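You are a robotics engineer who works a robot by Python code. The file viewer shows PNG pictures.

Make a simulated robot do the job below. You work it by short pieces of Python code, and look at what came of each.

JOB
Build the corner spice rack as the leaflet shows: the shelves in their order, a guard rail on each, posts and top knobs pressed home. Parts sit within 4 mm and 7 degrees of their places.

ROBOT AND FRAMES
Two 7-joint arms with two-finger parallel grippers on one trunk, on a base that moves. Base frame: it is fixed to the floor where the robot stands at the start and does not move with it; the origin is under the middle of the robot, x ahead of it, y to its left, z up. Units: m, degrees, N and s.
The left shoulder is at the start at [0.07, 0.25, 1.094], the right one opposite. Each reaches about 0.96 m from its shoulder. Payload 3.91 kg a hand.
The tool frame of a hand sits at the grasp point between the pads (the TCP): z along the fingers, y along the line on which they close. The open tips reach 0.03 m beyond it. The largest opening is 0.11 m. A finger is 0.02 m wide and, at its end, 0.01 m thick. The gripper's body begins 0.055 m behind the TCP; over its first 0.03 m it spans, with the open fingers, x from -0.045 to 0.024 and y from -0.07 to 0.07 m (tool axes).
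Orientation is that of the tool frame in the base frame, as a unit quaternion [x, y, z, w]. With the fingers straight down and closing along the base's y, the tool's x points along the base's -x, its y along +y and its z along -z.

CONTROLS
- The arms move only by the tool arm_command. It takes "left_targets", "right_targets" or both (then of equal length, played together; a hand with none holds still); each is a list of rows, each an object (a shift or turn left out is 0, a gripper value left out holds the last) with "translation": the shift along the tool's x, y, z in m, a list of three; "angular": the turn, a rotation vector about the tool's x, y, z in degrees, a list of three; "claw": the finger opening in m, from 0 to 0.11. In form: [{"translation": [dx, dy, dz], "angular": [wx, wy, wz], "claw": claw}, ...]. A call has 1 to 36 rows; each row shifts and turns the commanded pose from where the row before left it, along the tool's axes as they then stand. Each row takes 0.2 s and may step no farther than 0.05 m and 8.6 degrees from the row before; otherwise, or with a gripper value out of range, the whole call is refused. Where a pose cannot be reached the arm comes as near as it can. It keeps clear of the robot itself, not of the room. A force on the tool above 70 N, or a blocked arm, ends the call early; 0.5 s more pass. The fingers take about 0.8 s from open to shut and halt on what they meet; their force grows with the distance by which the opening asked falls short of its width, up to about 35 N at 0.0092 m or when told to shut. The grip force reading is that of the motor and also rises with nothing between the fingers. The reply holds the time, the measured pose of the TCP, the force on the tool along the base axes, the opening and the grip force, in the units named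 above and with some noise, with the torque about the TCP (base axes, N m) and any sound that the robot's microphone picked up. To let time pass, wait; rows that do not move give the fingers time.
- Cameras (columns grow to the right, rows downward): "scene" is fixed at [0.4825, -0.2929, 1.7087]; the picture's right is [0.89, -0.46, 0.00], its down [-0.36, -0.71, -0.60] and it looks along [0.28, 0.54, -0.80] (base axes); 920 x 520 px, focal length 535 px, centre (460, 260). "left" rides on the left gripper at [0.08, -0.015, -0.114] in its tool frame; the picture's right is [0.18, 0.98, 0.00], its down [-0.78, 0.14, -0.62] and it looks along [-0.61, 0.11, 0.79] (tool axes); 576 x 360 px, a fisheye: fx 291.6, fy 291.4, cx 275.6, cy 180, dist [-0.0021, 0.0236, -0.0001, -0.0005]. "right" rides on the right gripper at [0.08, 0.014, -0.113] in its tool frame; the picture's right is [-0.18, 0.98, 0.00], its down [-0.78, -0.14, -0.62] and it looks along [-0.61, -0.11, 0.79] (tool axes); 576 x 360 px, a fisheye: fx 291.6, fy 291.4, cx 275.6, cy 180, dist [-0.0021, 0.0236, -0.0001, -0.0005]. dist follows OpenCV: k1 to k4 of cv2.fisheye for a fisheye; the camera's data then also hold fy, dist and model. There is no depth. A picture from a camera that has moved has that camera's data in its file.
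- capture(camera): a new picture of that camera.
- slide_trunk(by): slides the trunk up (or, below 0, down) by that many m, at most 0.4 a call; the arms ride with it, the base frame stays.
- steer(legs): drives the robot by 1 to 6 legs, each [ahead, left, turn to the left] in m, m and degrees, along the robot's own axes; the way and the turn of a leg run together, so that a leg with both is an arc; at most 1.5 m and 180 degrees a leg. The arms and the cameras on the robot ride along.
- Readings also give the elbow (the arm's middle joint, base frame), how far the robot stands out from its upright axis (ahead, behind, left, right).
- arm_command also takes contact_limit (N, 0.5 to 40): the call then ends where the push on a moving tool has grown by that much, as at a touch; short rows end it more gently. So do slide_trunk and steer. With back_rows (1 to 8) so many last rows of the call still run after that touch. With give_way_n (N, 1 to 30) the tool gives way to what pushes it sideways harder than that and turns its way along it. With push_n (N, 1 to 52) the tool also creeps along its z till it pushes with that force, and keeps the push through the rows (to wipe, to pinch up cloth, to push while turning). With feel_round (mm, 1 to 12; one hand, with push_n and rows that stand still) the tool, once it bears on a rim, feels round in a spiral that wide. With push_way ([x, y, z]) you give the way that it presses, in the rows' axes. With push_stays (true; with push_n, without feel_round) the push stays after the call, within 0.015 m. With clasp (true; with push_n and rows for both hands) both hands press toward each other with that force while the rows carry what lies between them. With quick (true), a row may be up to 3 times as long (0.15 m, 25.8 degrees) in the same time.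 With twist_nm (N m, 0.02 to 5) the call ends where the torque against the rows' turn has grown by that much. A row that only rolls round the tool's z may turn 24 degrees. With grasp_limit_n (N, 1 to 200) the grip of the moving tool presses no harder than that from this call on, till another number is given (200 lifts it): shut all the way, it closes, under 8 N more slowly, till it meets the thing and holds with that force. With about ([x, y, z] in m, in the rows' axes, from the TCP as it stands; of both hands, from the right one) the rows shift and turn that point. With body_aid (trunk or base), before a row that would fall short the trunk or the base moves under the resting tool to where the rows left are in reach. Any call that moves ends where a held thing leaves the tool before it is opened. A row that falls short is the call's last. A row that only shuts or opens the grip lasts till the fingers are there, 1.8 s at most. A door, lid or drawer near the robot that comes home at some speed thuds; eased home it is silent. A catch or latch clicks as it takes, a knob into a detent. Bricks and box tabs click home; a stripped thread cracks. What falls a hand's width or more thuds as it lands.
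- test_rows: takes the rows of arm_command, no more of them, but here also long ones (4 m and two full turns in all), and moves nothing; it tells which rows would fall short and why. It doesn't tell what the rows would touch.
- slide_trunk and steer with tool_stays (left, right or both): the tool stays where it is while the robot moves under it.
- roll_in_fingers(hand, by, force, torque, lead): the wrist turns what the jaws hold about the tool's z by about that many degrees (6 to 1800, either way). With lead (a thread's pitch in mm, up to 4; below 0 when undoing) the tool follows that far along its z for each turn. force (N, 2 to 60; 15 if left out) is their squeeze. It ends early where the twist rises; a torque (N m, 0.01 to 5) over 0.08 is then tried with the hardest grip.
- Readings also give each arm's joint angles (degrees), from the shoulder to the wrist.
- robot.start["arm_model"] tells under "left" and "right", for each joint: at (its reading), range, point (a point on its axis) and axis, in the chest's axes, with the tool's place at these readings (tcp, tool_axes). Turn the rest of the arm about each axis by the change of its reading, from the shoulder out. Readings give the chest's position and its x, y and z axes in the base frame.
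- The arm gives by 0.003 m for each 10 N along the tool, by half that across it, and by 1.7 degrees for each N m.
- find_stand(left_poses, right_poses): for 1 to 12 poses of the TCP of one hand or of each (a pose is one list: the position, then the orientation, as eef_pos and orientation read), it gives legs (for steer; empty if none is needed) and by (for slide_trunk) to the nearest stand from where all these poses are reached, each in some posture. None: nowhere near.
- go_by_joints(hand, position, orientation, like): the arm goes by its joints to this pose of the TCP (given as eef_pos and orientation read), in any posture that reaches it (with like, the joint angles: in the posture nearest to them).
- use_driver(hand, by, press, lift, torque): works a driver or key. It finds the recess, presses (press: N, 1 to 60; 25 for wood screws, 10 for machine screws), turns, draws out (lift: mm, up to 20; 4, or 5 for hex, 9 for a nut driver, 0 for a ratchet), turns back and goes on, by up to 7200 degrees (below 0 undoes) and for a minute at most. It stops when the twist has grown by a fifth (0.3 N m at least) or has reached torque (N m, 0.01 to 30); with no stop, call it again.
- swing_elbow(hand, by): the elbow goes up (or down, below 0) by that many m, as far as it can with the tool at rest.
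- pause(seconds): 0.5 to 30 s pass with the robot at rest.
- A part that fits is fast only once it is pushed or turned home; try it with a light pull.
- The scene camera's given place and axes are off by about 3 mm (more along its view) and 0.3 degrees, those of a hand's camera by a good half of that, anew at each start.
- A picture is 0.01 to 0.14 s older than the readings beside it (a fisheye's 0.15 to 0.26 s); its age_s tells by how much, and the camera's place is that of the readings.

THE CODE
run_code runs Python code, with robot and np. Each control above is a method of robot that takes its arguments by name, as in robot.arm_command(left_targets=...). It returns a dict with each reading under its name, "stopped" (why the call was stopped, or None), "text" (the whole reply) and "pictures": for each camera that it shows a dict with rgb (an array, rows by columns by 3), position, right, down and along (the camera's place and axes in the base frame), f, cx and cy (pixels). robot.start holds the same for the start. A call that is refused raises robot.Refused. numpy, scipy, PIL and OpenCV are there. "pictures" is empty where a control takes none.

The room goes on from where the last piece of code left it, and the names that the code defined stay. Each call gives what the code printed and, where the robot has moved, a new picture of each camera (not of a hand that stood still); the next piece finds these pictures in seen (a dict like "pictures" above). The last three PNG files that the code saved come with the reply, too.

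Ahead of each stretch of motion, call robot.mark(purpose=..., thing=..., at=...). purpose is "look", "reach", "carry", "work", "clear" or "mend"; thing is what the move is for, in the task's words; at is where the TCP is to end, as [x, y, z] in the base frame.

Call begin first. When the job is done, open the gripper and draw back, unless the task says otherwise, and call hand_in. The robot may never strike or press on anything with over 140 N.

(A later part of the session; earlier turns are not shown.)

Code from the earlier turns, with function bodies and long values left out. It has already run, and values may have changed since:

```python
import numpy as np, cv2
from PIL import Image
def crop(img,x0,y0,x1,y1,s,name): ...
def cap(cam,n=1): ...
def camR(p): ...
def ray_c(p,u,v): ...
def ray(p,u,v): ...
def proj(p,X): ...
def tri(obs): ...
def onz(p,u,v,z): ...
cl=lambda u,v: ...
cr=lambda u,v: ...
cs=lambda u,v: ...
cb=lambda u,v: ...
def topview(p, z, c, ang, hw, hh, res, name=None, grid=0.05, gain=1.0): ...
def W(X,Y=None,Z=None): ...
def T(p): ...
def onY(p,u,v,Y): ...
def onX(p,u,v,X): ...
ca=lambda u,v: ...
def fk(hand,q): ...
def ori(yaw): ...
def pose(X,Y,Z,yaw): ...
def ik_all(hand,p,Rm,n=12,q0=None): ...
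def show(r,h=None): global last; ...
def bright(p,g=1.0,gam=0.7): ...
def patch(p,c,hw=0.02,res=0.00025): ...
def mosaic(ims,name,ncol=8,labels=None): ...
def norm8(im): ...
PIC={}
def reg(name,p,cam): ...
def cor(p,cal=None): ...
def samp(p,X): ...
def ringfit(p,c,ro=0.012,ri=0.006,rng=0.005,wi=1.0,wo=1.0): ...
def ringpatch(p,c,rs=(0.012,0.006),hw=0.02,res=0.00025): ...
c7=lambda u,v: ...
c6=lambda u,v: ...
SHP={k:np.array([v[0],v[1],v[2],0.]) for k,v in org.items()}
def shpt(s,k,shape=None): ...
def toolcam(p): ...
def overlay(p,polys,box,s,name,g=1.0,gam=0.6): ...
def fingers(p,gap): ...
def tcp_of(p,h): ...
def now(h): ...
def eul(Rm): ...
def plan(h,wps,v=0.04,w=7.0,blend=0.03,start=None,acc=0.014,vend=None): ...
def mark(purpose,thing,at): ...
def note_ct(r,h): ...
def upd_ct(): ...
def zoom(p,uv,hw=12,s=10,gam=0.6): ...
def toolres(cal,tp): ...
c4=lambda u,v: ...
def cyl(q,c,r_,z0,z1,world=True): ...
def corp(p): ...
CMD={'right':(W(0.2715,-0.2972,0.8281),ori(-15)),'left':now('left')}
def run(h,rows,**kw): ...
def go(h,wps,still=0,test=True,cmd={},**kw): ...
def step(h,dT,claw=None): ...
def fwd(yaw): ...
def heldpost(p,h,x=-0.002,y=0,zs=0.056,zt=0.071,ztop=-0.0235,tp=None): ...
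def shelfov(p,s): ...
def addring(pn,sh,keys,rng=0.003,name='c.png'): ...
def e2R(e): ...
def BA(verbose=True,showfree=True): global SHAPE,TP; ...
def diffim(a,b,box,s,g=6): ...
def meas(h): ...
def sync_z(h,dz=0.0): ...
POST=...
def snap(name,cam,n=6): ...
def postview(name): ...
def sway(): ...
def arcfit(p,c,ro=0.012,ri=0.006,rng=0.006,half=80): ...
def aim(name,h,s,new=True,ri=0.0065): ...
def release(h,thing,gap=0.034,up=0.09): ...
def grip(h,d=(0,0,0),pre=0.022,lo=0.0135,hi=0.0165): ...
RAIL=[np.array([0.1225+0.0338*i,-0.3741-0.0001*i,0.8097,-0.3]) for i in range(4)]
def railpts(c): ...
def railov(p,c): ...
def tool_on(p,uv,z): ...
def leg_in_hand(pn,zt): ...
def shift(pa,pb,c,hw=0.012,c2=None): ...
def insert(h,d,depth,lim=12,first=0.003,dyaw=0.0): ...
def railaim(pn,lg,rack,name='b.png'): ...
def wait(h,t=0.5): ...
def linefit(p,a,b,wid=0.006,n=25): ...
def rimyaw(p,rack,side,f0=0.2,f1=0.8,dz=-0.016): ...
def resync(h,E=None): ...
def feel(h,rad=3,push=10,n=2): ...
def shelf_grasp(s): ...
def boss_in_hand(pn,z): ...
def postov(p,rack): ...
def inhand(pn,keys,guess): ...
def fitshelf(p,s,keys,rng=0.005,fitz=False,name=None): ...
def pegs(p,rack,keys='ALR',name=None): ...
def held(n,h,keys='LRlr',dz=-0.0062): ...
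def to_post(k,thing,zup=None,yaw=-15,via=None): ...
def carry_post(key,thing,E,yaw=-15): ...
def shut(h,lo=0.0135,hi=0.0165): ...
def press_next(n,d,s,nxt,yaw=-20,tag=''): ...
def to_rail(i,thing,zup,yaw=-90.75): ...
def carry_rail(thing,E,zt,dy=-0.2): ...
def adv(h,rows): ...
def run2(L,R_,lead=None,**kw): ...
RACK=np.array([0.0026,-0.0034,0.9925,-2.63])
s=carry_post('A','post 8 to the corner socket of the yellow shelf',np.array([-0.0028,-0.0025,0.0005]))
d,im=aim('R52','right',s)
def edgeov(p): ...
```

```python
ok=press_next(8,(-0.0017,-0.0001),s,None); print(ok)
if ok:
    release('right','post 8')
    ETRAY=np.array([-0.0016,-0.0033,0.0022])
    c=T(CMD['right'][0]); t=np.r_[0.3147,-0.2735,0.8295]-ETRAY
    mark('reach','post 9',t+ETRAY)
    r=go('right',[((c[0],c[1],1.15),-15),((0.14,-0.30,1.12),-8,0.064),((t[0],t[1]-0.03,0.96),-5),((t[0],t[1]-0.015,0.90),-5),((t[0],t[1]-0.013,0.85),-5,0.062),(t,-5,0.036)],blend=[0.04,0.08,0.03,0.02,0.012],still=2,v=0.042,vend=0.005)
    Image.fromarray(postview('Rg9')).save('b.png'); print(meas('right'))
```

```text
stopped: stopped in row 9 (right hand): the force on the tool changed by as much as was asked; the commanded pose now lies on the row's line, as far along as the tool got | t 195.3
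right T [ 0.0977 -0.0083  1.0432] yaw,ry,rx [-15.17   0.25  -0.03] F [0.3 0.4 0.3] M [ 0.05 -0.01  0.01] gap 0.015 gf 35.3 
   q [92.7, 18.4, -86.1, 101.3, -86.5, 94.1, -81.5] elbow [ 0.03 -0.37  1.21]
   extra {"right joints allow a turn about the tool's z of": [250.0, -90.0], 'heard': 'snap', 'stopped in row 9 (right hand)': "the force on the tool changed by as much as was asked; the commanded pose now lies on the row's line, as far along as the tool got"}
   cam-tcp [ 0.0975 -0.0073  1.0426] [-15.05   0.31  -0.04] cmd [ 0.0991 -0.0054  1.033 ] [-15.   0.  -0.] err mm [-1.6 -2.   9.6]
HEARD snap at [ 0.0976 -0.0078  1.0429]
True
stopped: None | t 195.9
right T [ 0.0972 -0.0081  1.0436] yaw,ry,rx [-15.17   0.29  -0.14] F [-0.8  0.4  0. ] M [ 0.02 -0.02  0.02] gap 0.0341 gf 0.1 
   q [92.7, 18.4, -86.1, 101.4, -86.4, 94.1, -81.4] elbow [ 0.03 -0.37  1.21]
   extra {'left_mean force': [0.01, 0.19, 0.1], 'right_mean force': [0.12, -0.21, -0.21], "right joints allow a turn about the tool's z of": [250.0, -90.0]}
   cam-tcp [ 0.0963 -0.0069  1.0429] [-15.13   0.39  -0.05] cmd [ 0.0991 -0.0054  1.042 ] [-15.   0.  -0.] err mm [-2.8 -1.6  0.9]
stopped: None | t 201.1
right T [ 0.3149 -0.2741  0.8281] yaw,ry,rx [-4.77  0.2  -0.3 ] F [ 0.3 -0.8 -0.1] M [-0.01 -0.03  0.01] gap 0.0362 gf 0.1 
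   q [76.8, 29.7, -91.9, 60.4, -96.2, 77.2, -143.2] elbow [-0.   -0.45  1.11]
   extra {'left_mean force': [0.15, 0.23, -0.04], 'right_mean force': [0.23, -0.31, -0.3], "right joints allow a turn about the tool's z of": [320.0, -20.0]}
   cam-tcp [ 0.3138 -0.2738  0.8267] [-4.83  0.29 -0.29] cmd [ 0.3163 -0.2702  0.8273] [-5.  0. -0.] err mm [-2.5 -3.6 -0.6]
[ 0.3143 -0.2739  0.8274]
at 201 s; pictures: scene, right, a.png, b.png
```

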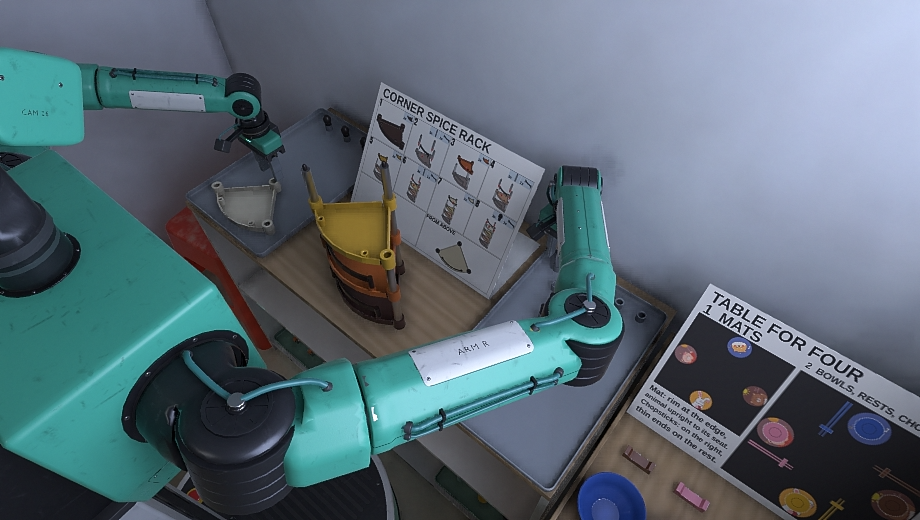

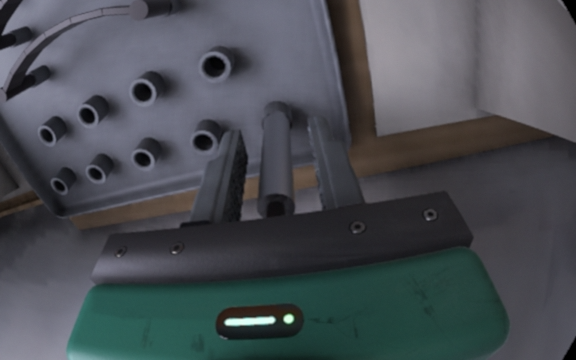

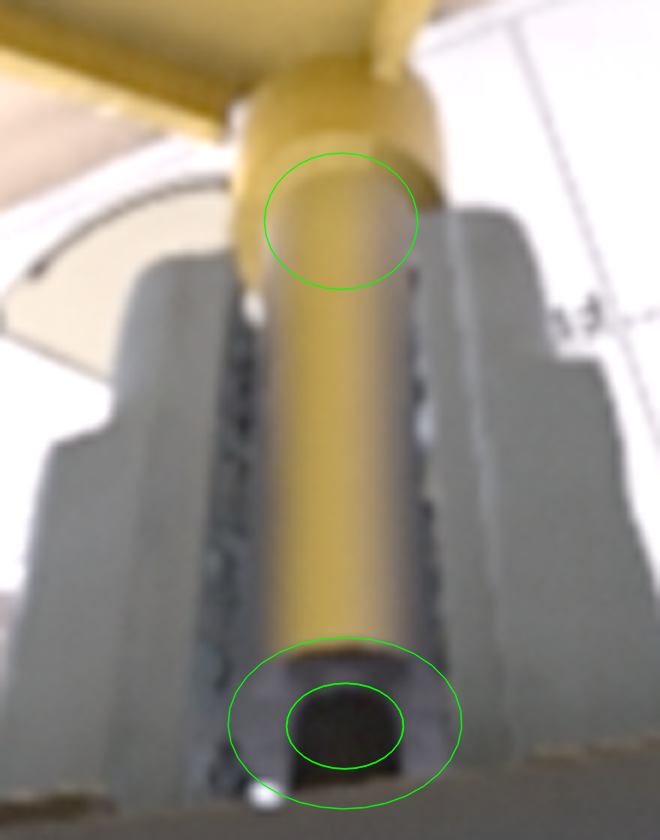

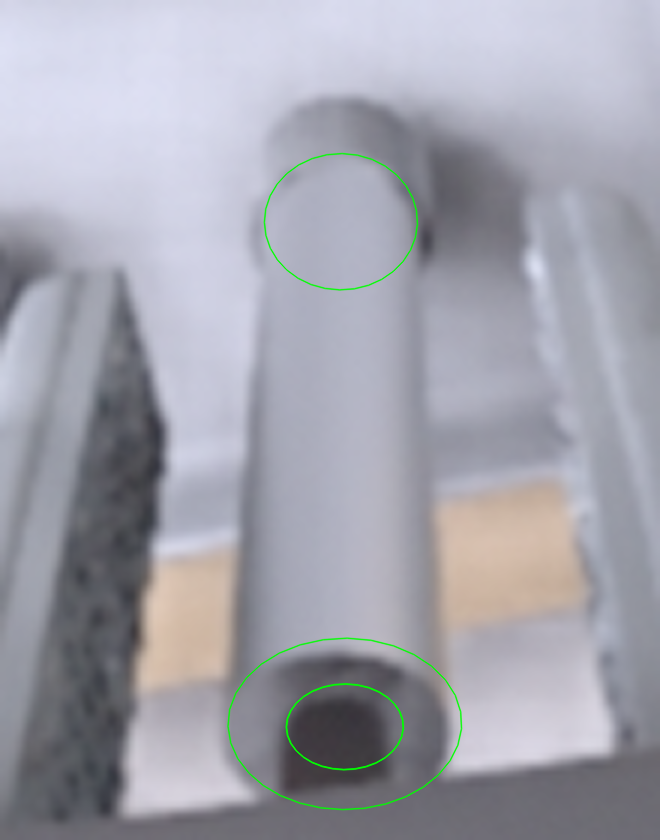

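```python
shut('right'); zg=meas('right')[2]
s=shpt(RACK,'R'); t=np.r_[s[:2],s[2]+0.073]-np.array([-0.003,-0.0028,0.001]); c=T(CMD['right'][0]); zt_=s[2]+0.113
mark('carry','post 9 to the right socket of the yellow shelf',(s[0],s[1],s[2]+0.049))
r=go('right',[((c[0],c[1],0.866),-5),((0.29,-0.308,0.925),-6),((0.085,-0.23,zt_+0.005),-15),((t[0],t[1],zt_),-15),(t,-15)],blend=[0.014,0.03,0.08,0.033],still=2,acc=0.009,vend=0.008)
d,im=aim('R53','right',s); mosaic([im],'a.png')
```

```text
stopped: None | t 201.7
right T [ 0.3146 -0.2726  0.8296] yaw,ry,rx [-4.77  0.06 -0.22] F [0.  0.  0.1] M [0.   0.01 0.03] gap 0.015 gf 35.0 
   q [76.8, 29.8, -91.8, 60.6, -96.2, 77.0, -143.1] elbow [-0.   -0.45  1.11]
   extra {'left_mean force': [0.08, -0.06, 0.07], 'right_mean force': [-0.2, -0.16, -0.22], "right joints allow a turn about the tool's z of": [320.0, -20.0]}
   cam-tcp [ 0.3138 -0.2727  0.8295] [-4.77  0.05 -0.24] cmd [ 0.3163 -0.2702  0.8273] [-5.  0. -0.] err mm [-2.5 -2.5  2.2]
grasp at [ 0.3142 -0.2727  0.8296]
stopped: None | t 206.0
right T [-0.0025 -0.0977  1.0659] yaw,ry,rx [-14.83  -0.18  -0.18] F [-0.9 -0.6  0.4] M [ 0.01 -0.   -0.01] gap 0.015 gf 35.0 
   q [97.1, 33.2, -85.4, 124.9, -80.6, 93.6, -72.8] elbow [-0.01 -0.47  1.23]
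   extra {'left_mean force': [-0.33, -0.02, 0.25], 'right_mean force': [0.19, -0.14, -0.08], "right joints allow a turn about the tool's z of": [250.0, -100.0]}
   cam-tcp [-0.0017 -0.0974  1.0665] [-14.73  -0.19  -0.14] cmd [ 0.0012 -0.096   1.0645] [-15.   0.  -0.] err mm [-2.9 -1.4  2. ]
R53 socket [-0.0012 -0.098   0.9925] expected [-0.0018 -0.0988  0.9925] axis [-0.0019 -0.0978  1.0062] move mm [ 0.7 -0.2]
at 206 s; pictures: scene, right, a.png
```

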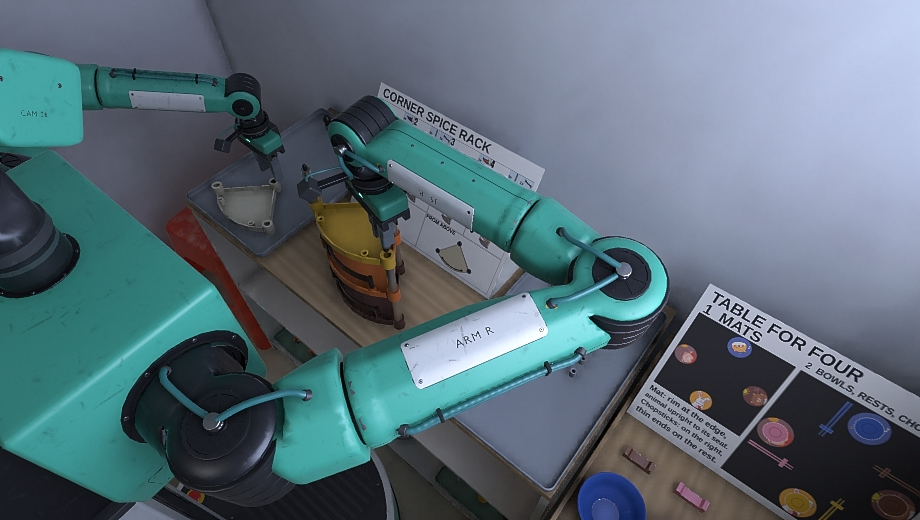

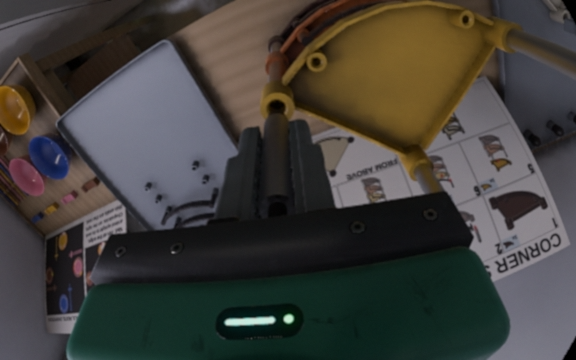

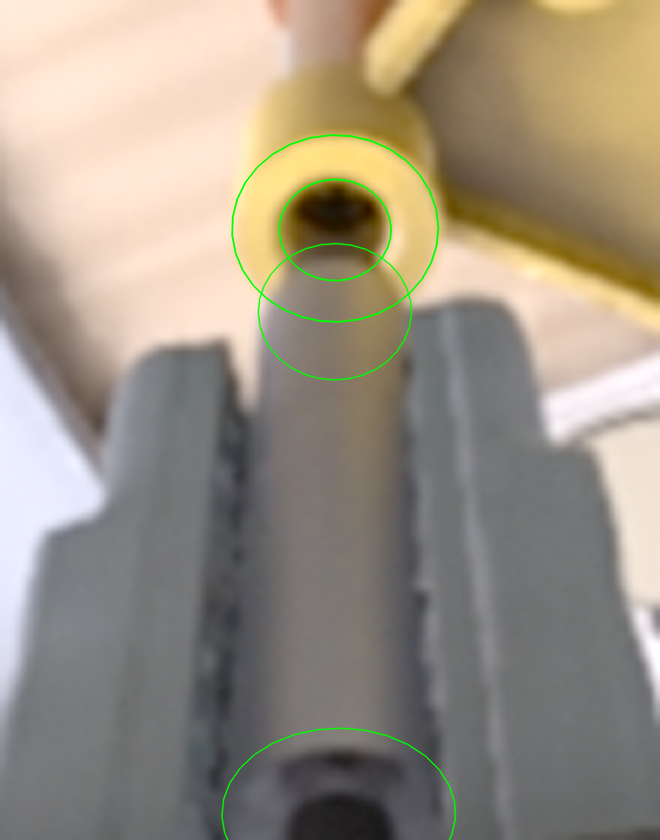

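```python
ok=press_next(9,(-0.0004,0.0001),s,None); print(ok, fitshelf(PIC['Rp9'],RACK,'lr'))
if ok:
    release('right','post 9')
    ERAIL=np.array([-0.0012,-0.0035,0.003])
    r=to_rail(2,'guard rail 3',s[2]+0.16,yaw=-90.6)
    p=snap('R54','right'); print(meas('right'),leg_in_hand('R54',meas('right')[2]-0.8097))
    overlay(p,railov(p,RAIL[2])+fingers(p,0.024),(200,0,420,230),4,'b.png',g=1.5)
    S=snap('S54','scene',10); print(fitshelf(S,RACK,'lr'),pegs(S,RACK))
```

```text
stopped: stopped in row 9 (right hand): the force on the tool changed by as much as was asked; the commanded pose now lies on the row's line, as far along as the tool got | t 208.4
right T [-0.0012 -0.0978  1.0413] yaw,ry,rx [-14.83  -0.18  -0.18] F [0.6 0.2 1.7] M [ 0.04  0.01 -0.02] gap 0.015 gf 34.6 
   q [94.6, 33.3, -87.0, 125.3, -84.0, 92.3, -72.7] elbow [-0.01 -0.47  1.22]
   extra {"right joints allow a turn about the tool's z of": [280.0, -100.0], 'heard': 'snap', 'stopped in row 9 (right hand)': "the force on the tool changed by as much as was asked; the commanded pose now lies on the row's line, as far along as the tool got"}
   cam-tcp [-0.0005 -0.0987  1.0417] [-14.71  -0.05  -0.19] cmd [ 0.0008 -0.0959  1.0305] [-15.   0.  -0.] err mm [-1.3 -2.7 11.2]
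HEARD snap at [-0.0008 -0.0982  1.0415]
True (array([ 0.0044, -0.0036,  0.9925, -2.6089]), 0.09)
stopped: None | t 209.0
right T [-0.0018 -0.0987  1.0408] yaw,ry,rx [-14.83  -0.18  -0.18] F [-1.4 -0.7 -0.4] M [ 0.02 -0.01  0.06] gap 0.0339 gf 0.0 
   q [94.5, 33.4, -87.1, 125.4, -84.0, 92.3, -72.8] elbow [-0.01 -0.47  1.22]
   extra {'left_mean force': [0.04, -0.23, -0.18], 'right_mean force': [-0.05, -0.11, 1.09], "right joints allow a turn about the tool's z of": [280.0, -100.0]}
   cam-tcp [-0.002  -0.098   1.0402] [-14.75   0.02  -0.2 ] cmd [ 0.0008 -0.0959  1.0401] [-15.   0.  -0.] err mm [-2.8 -2.   0.1]
stopped: None | t 213.9
right T [ 0.1751 -0.3734  0.82  ] yaw,ry,rx [-90.33   0.25  -0.03] F [0.1 0.3 0.6] M [-0.01 -0.01 -0.01] gap 0.0214 gf 0.1 
   q [76.7, 54.5, -97.3, 91.7, -98.7, 72.2, -50.2] elbow [-0.11 -0.58  1.13]
   extra {'left_mean force': [0.09, -0.12, -0.06], 'right_mean force': [-0.24, 0.14, 0.03], "right joints allow a turn about the tool's z of": [220.0, -120.0]}
   cam-tcp [ 0.1756 -0.3731  0.8199] [-90.35   0.15  -0.06] cmd [ 0.1785 -0.3705  0.819 ] [-90.6   0.   -0. ] err mm [-2.9 -2.6  0.9]
[ 0.1753 -0.3732  0.82  ] (array([0.0586, 0.0131, 0.0103]), array([ 0.1887, -0.3147,  0.8096]))
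(array([ 0.0042, -0.0039,  0.9925, -2.6553]), 0.09) {'A': array([ 0.0982, -0.0087,  1.07  ]), 'L': array([0.007 , 0.0907, 1.07  ]), 'R': array([-0.0009, -0.0998,  1.07  ])}
at 214 s; pictures: scene, right, a.png, b.png
```

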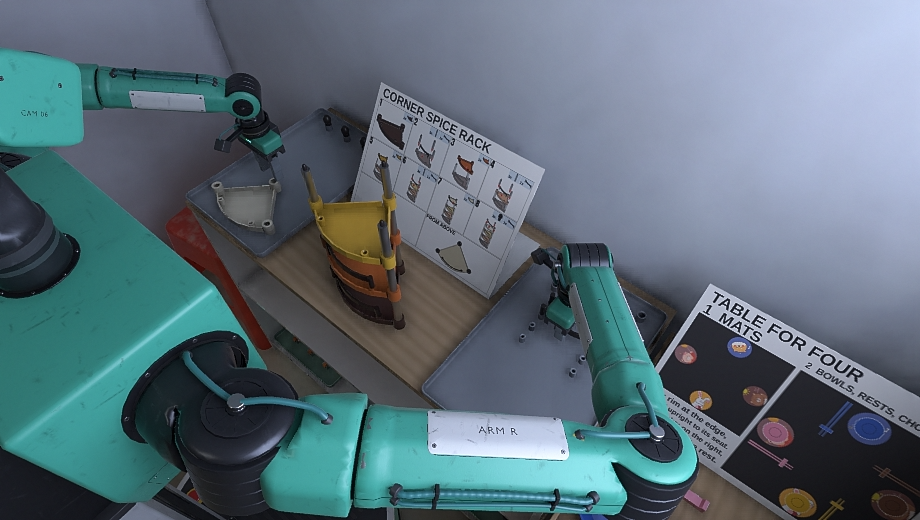

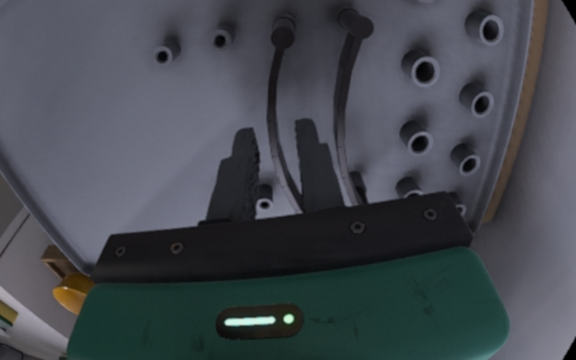

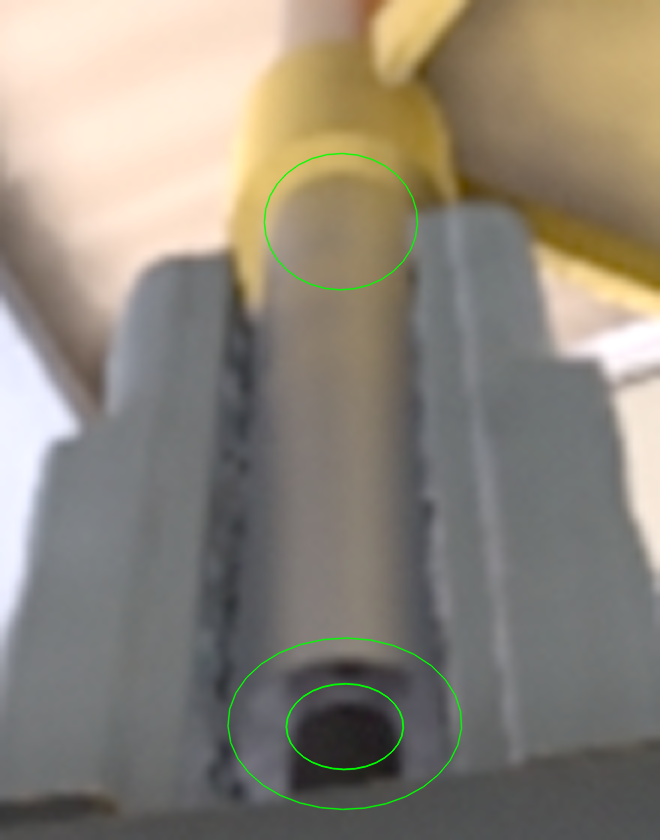

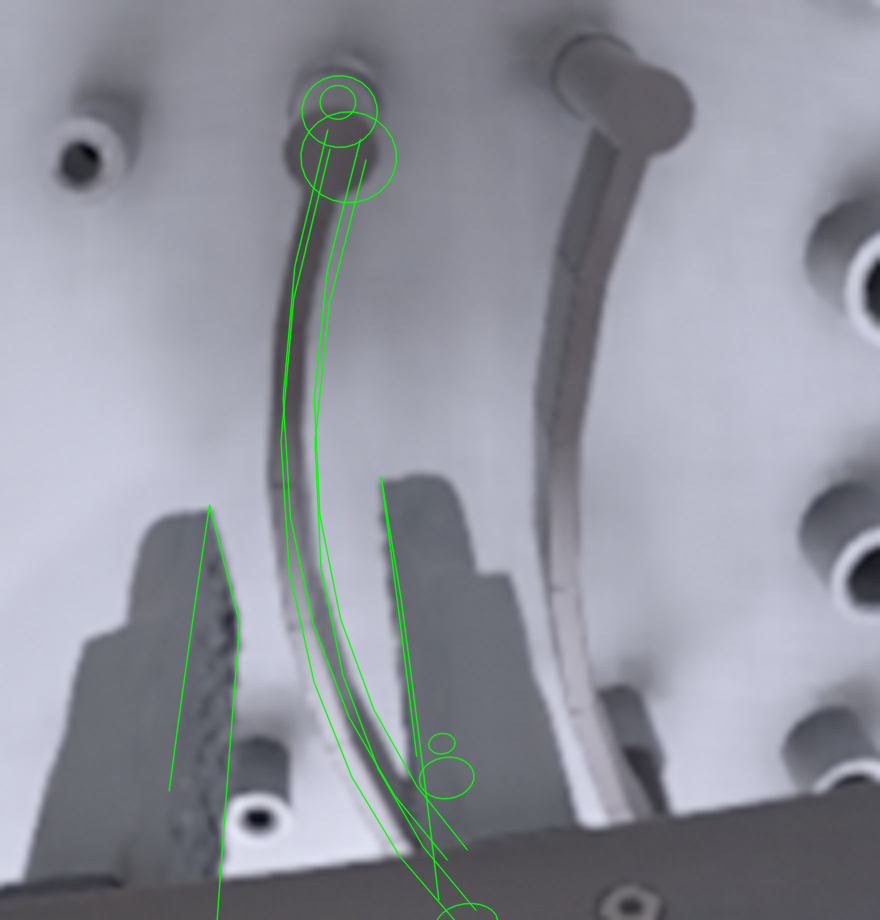

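```python
RACK=np.array([0.0039,-0.0037,0.9925,-2.62])
shut('right',0.002,0.006)
zt=meas('right')[2]-0.8097; print('zt',zt)
g=carry_rail('guard rail 3 to the yellow shelf',np.array([-0.0028,-0.003,0.0015]),zt)
p=snap('R55','right'); lg,_=leg_in_hand('R55',zt); print(meas('right'),lg,eul(tcp_of(p,'right')[1]))
print('rack yaw',rimyaw(p,RACK,'L',0.15,0.7,-0.012),rimyaw(p,RACK,'R',0.2,0.7,-0.012))
railaim('R55',lg,RACK)
overlay(p,shelfov(p,RACK),(220,0,500,230),4,'a.png',g=1.5);
```

```text
stopped: None | t 214.5
right T [ 0.1765 -0.3725  0.8205] yaw,ry,rx [-90.33   0.25  -0.03] F [ 1.2 -0.4 -0.1] M [-0.04 -0.04 -0.02] gap 0.0034 gf 34.9 
   q [76.7, 54.4, -97.3, 91.6, -98.7, 72.3, -50.1] elbow [-0.11 -0.58  1.13]
   extra {'left_mean force': [-0.1, -0.25, -0.58], 'right_mean force': [0.08, 0.53, 0.15], "right joints allow a turn about the tool's z of": [220.0, -120.0]}
   cam-tcp [ 0.1772 -0.3728  0.8203] [-90.38   0.25  -0.1 ] cmd [ 0.1785 -0.3705  0.819 ] [-90.6   0.   -0. ] err mm [-1.3 -2.3  1.3]
grasp at [ 0.1769 -0.3727  0.8204]
zt 0.010717629968310383
stopped: None | t 219.8
right T [-0.0311 -0.001   1.0447] yaw,ry,rx [-92.97   0.23  -0.28] F [-0.7  0.3  1.1] M [-0.02  0.01  0.02] gap 0.0034 gf 34.9 
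   q [98.7, 17.6, -89.9, 120.2, -81.4, 88.3, 15.7] elbow [ 0.03 -0.37  1.25]
   extra {'left_mean force': [0.05, 0.04, 0.05], 'right_mean force': [-0.3, -0.02, -0.21], "right joints allow a turn about the tool's z of": [160.0, -180.0]}
   cam-tcp [-0.0294 -0.0017  1.0459] [-92.91   0.22  -0.13] cmd [-0.0267  0.0004  1.0459] [-92.82   0.    -0.  ] err mm [-2.7 -2.1 -0. ]
[-0.0303 -0.0014  1.0453] [0.0578 0.0135 0.0107] [-92.9374   0.2242  -0.2052]
rack yaw -2.67 -2.92
pin [-0.014   0.0555  0.9893] socket expected [-0.0128  0.0557  0.9847] fit [-0.0151  0.0558  0.9847] move(exp) [ 1.2  0.2 -4.6] move(fit) [-1.1  0.3 -4.6]
at 220 s; pictures: scene, right, b.png, a.png
```

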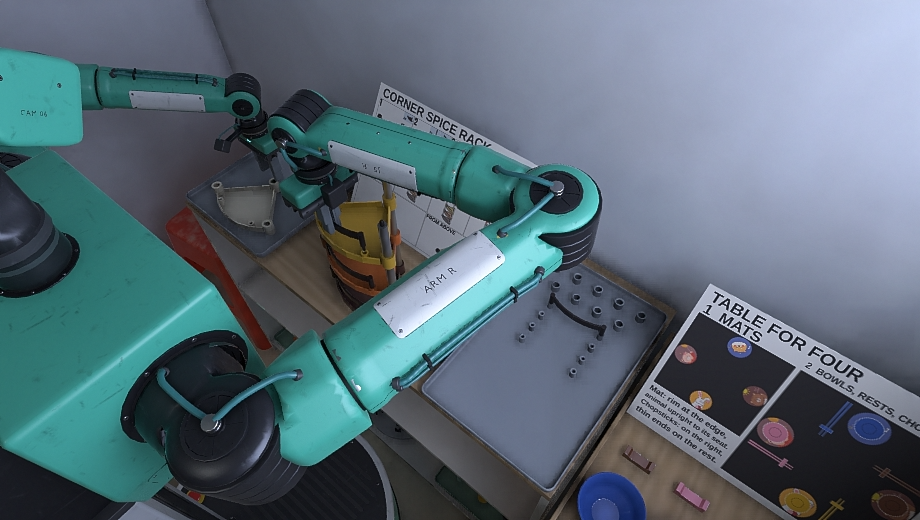

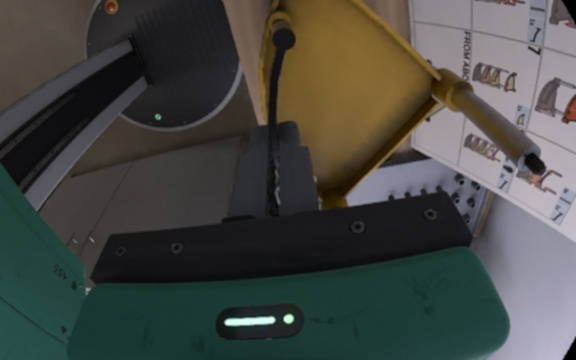

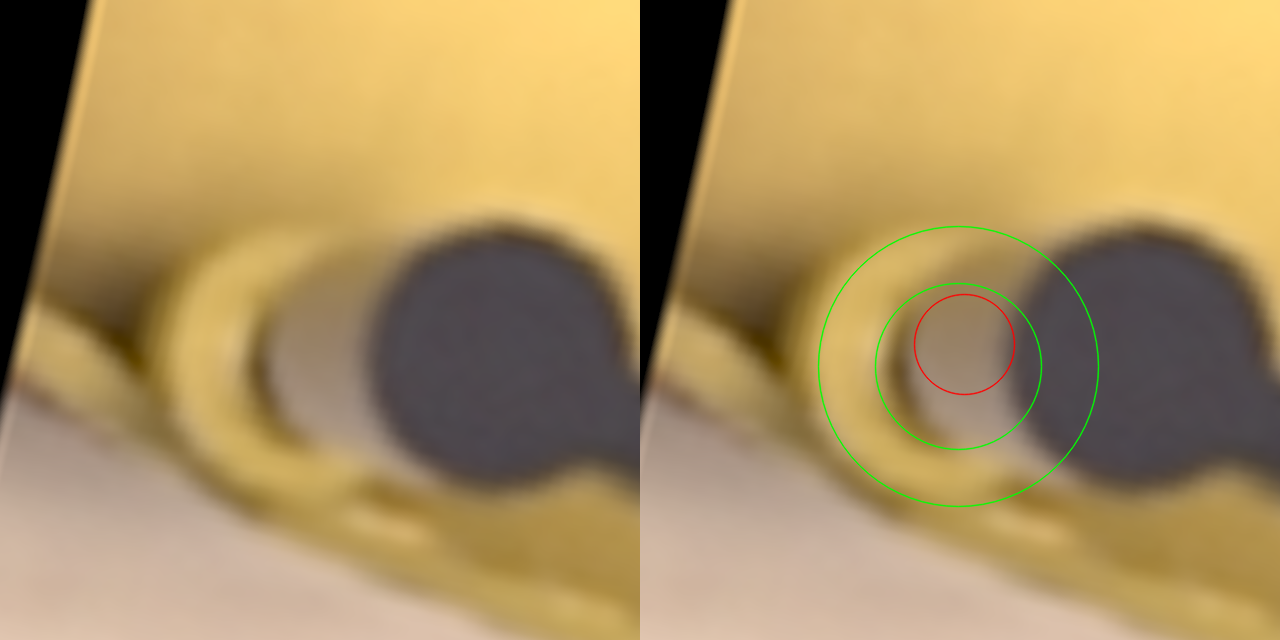

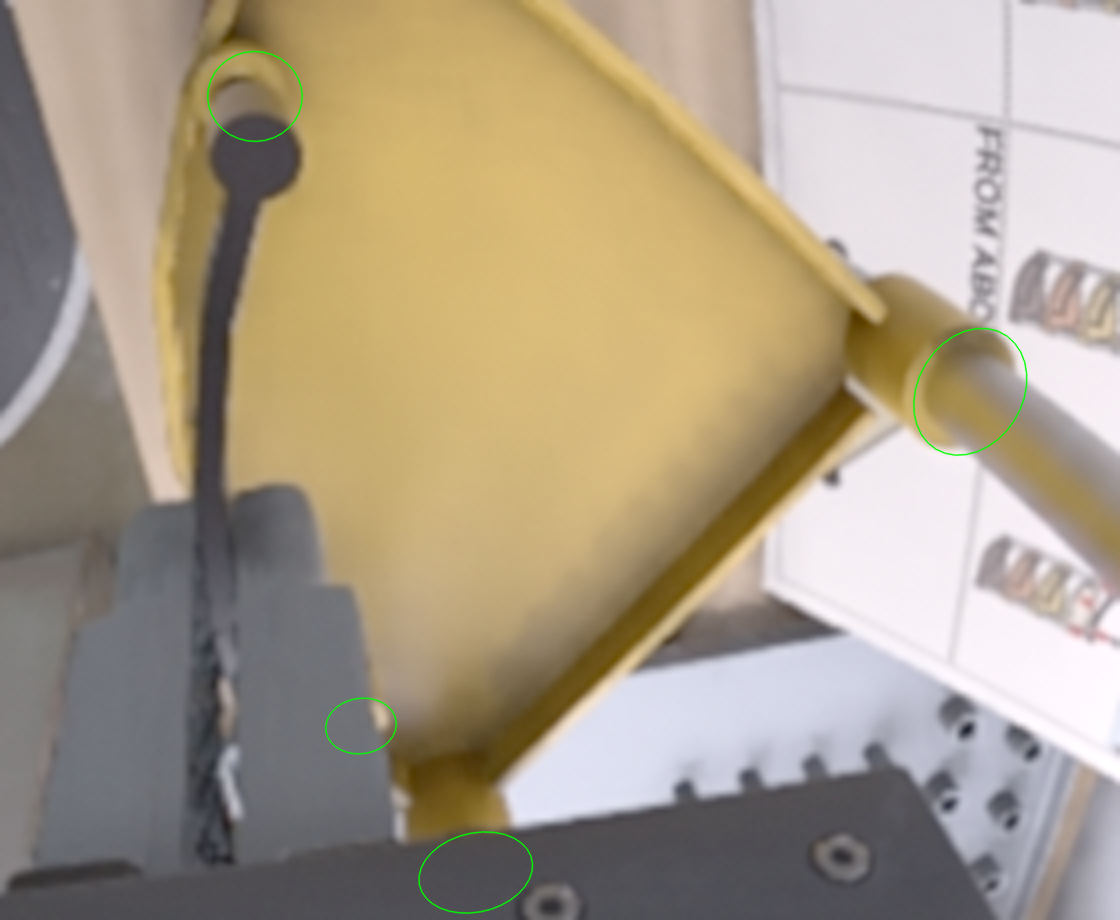

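```python
wait('right')
p=snap('R56','right'); S=snap('S56','scene',10); railaim('R56',lg,RACK)
P_,Rm=tcp_of(p,'right'); rc=np.r_[T(P_+Rm@np.array([lg[0]-0.0587,0.0141,zt])),eul(Rm)[0]+90.5]
box=(345,222,380,268)
mosaic([overlay(S,railov(S,rc)+shelfov(S,RACK),box,12,None,g=1.5),overlay(S,[],box,12,None,g=1.5),overlay(PIC['S54'],shelfov(S,RACK),box,12,None,g=1.5)],'a.png')
```

```text
stopped: None | t 220.3
right T [-0.0311 -0.0012  1.0448] yaw,ry,rx [-92.97   0.23  -0.28] F [-1.  -0.2  0.2] M [ 0.02 -0.02 -0.01] gap 0.0034 gf 35.1 
   q [98.7, 17.6, -89.9, 120.2, -81.4, 88.3, 15.7] elbow [ 0.03 -0.37  1.25]
   extra {'left_mean force': [0.12, -0.28, -0.08], 'right_mean force': [0.44, 0.17, -0.02]}
   meas [-0.0302 -0.0014  1.0453]
pin [-0.014   0.0554  0.9893] socket expected [-0.0128  0.0557  0.9847] fit [-0.0148  0.0558  0.9847] move(exp) [ 1.2  0.3 -4.6] move(fit) [-0.8  0.4 -4.6]
at 220 s; pictures: scene, b.png, a.png
```

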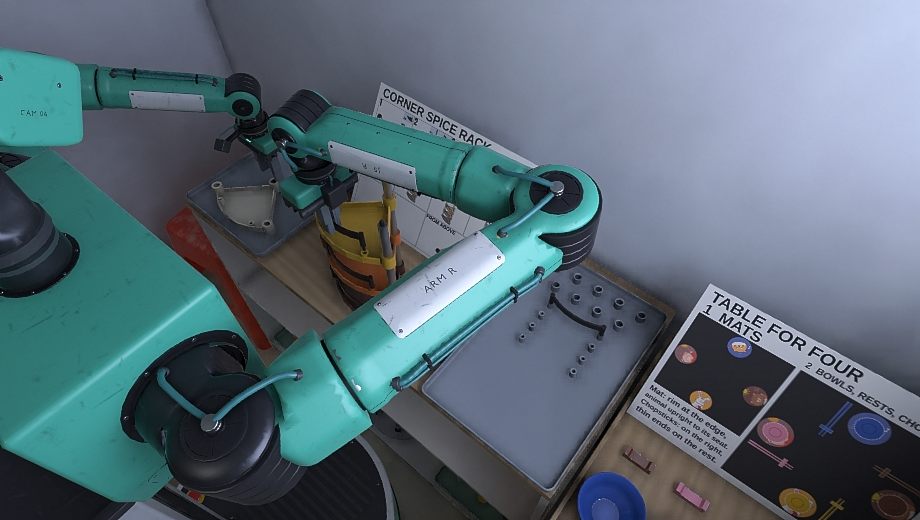

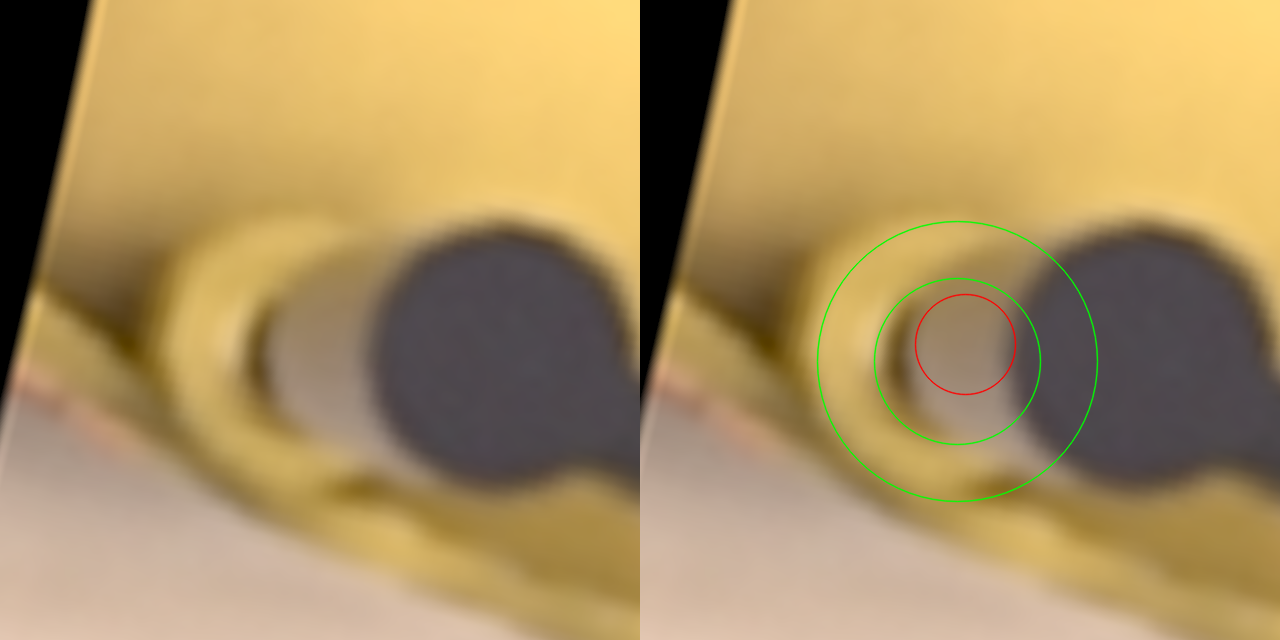

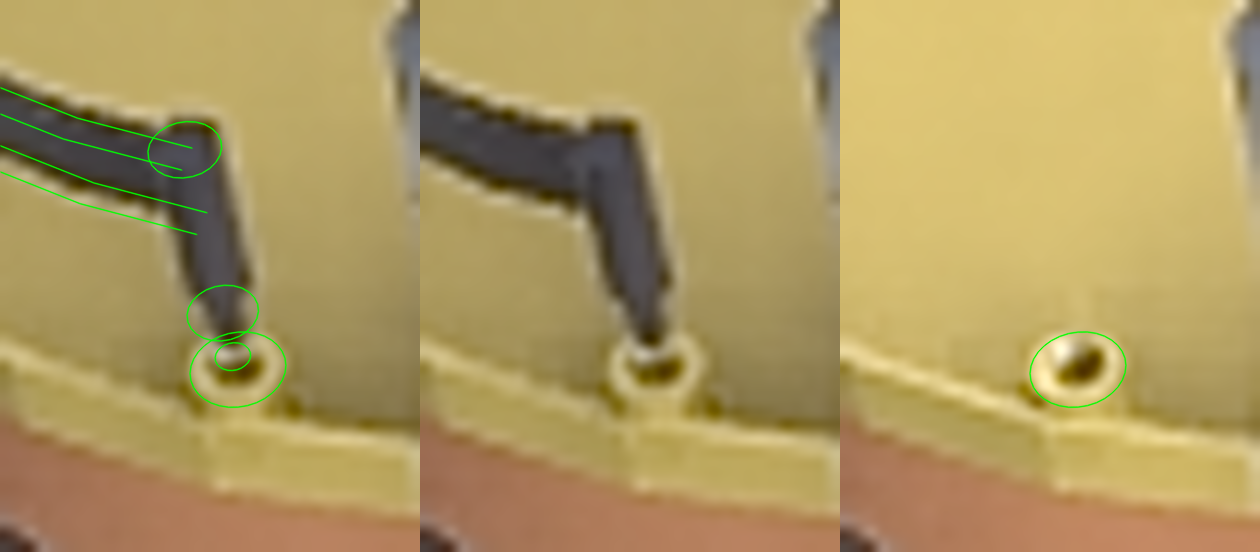

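```python
mark('work','seat guard rail 3 in its sockets',(g[0],g[1],0.9847+0.030+zt))
r=insert('right',(-0.0005,0.0004),0.029,lim=10)
print('seat expected',0.9847+0.030+zt)
p=snap('R57','right'); S9=snap('S57','scene',8)
overlay(S9,[],(300,180,430,330),7,'a.png',g=1.7);
```

```text
stopped: stopped in row 8 (right hand): the force on the tool changed by as much as was asked; the commanded pose now lies on the row's line, as far along as the tool got | t 222.5
right T [-0.0301 -0.0016  1.0252] yaw,ry,rx [-92.97   0.23  -0.28] F [ 0.9 -0.3  0.2] M [-0.02 -0.05  0.  ] gap 0.0034 gf 34.9 
   q [97.0, 17.5, -91.6, 120.5, -84.0, 87.2, 16.1] elbow [ 0.03 -0.37  1.24]
   extra {"right joints allow a turn about the tool's z of": [160.0, -180.0], 'stopped in row 8 (right hand)': "the force on the tool changed by as much as was asked; the commanded pose now lies on the row's line, as far along as the tool got"}
   cam-tcp [-0.0305 -0.0011  1.0248] [-92.85   0.19  -0.11] cmd [-0.0272  0.0008  1.0169] [-92.82   0.    -0.  ] err mm [-3.3 -1.9  7.9]
HEARD None at [-0.0303 -0.0013  1.025 ]
seat expected 1.0254176299683104
at 223 s; pictures: scene, right, a.png
```

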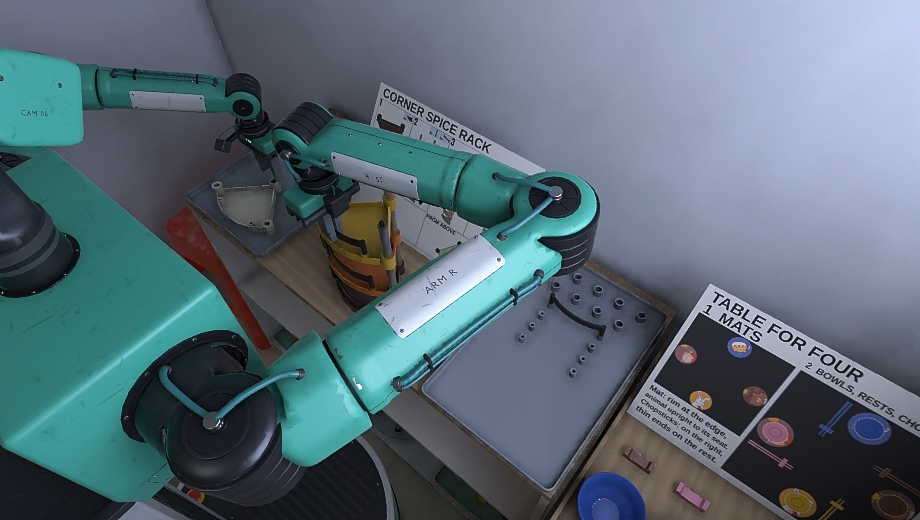

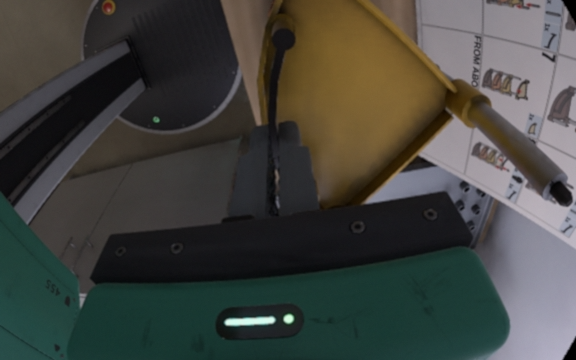

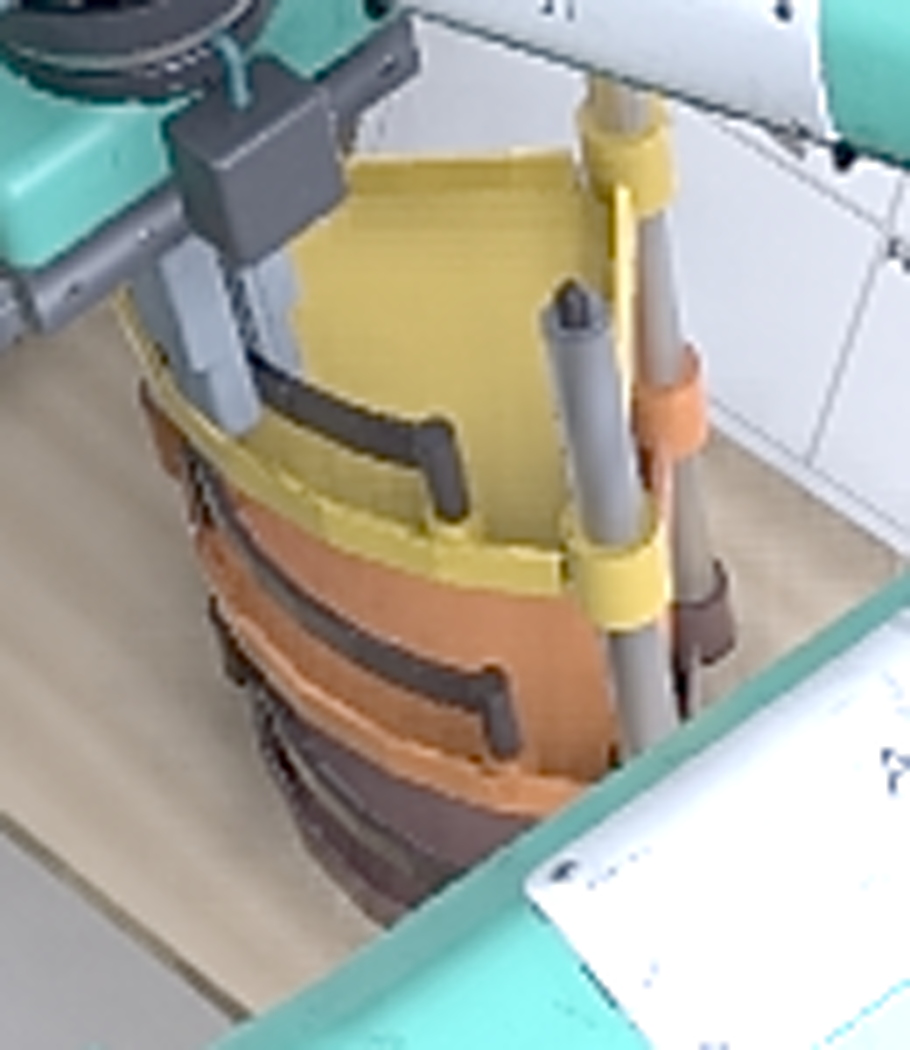

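```python
r=release('right','guard rail 3',0.022)
p=snap('R58','right'); print('rack yaw',rimyaw(p,RACK,'L',0.15,0.7,-0.012),rimyaw(p,RACK,'R',0.2,0.7,-0.012),arcfit(cor(p),shpt(RACK,'A'),0.012,0.008))
p=snap('L58','left'); b,c2=boss_in_hand('L58',0.7893); print(b,c2,meas('left'))
c=T(CMD['left'][0]); gl=c2+0.0016*fwd(-0.7); gl[2]=0.7975; t=c+(gl-meas('left'))+[0,0.001,0]
L=plan('left',[((t[0],t[1],t[2]+0.025),-0.55,0.04),(t,-0.55,0.034)],start=CMD['left'],v=0.02,acc=0.008,vend=0.006)+[{}]*2
c=T(CMD['right'][0]); ERAIL=np.array([-0.002,-0.003,0.0015]); t=np.array([0.2097,-0.3736,0.875])-ERAIL
R_=plan('right',[((c[0],c[1],1.155),CMD['right'][1]),((0.07,-0.25,1.14),-91.5),((t[0],t[1],0.95),-90.6),(t,-90.6)],start=CMD['right'],blend=[0.035,0.08,0.05],v=0.045,w=8,vend=0.009)+[{}]*2
mark('reach','cream shelf (left hand); guard rail 4 (right hand)',gl)
r=run2(L,R_,lead='right')
p=snap('L59','left'); b,c2=boss_in_hand('L59',0.7893); print(b,c2,fitshelf(p,SHP['wh'],'AL',fitz=True))
S=snap('S59','scene',12); overlay(S,postov(S,RACK),(295,150,420,290),8,'a.png',g=1.7); print(pegs(S,RACK,name='b.png'))
```

```text
stopped: None | t 223.1
right T [-0.0302 -0.0017  1.0251] yaw,ry,rx [-92.97   0.17  -0.38] F [ 0.8 -0.7 -0.3] M [-0.02 -0.02 -0.01] gap 0.0215 gf 0.0 
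   q [96.9, 17.4, -91.7, 120.6, -84.1, 87.2, 16.2] elbow [ 0.03 -0.37  1.24]
   extra {'left_mean force': [0.0, -0.56, 0.21], 'right_mean force': [0.03, -0.54, 0.53], "right joints allow a turn about the tool's z of": [160.0, -180.0]}
   cam-tcp [-0.0312 -0.002   1.0248] [-92.98   0.23  -0.28] cmd [-0.0272  0.0008  1.0241] [-92.82   0.    -0.  ] err mm [-4.  -2.8  0.6]
rack yaw -2.72 -3.07 [ 0.099  -0.0089  0.9925]
[ 0.0021 -0.0012  0.0541] [0.0908 0.3934 0.7893] [0.0929 0.3944 0.8434]
stopped: None | t 228.4
left T [0.0924 0.3944 0.7974] yaw,ry,rx [-0.68  0.17  0.27] F [-0.2  0.5 -0.1] M [-0.04 -0.01 -0.04] gap 0.0347 gf 0.0 
   q [63.8, 66.5, -87.0, 102.3, 74.7, -72.0, 37.0] elbow [-0.2   0.59  1.11]
right T [ 0.21   -0.3729  0.874 ] yaw,ry,rx [-90.74  -0.06  -0.1 ] F [-0.3  0.9  0.9] M [ 0.01  0.02 -0.03] gap 0.0215 gf 0.1 
   q [78.5, 52.6, -91.0, 88.0, -97.0, 79.5, -52.8] elbow [-0.1  -0.57  1.14]
   extra {'left_mean force': [0.12, 0.22, -0.13], 'right_mean force': [0.06, 0.06, -0.02], "left joints allow a turn about the tool's z of": [210.0, -130.0], "right joints allow a turn about the tool's z of": [220.0, -110.0]}
left meas [0.0923 0.3952 0.7975] err mm [0.2 0.2 3.5] cmd eul [-0.55  0.   -0.  ]
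right meas [ 0.2096 -0.3735  0.8746] err mm [-2.1 -2.9  1.1] cmd eul [-90.6   0.   -0. ]
[0.0023 0.0005 0.0082] [0.09   0.3957 0.7893] (array([-0.0064,  0.3963,  0.7897, -0.8249]), 0.0)
{'A': array([ 0.0976, -0.009 ,  1.07  ]), 'L': array([0.0069, 0.0901, 1.07  ]), 'R': array([-0.0015, -0.1003,  1.07  ])}
at 228 s; pictures: scene, right, left, a.png, b.png
```

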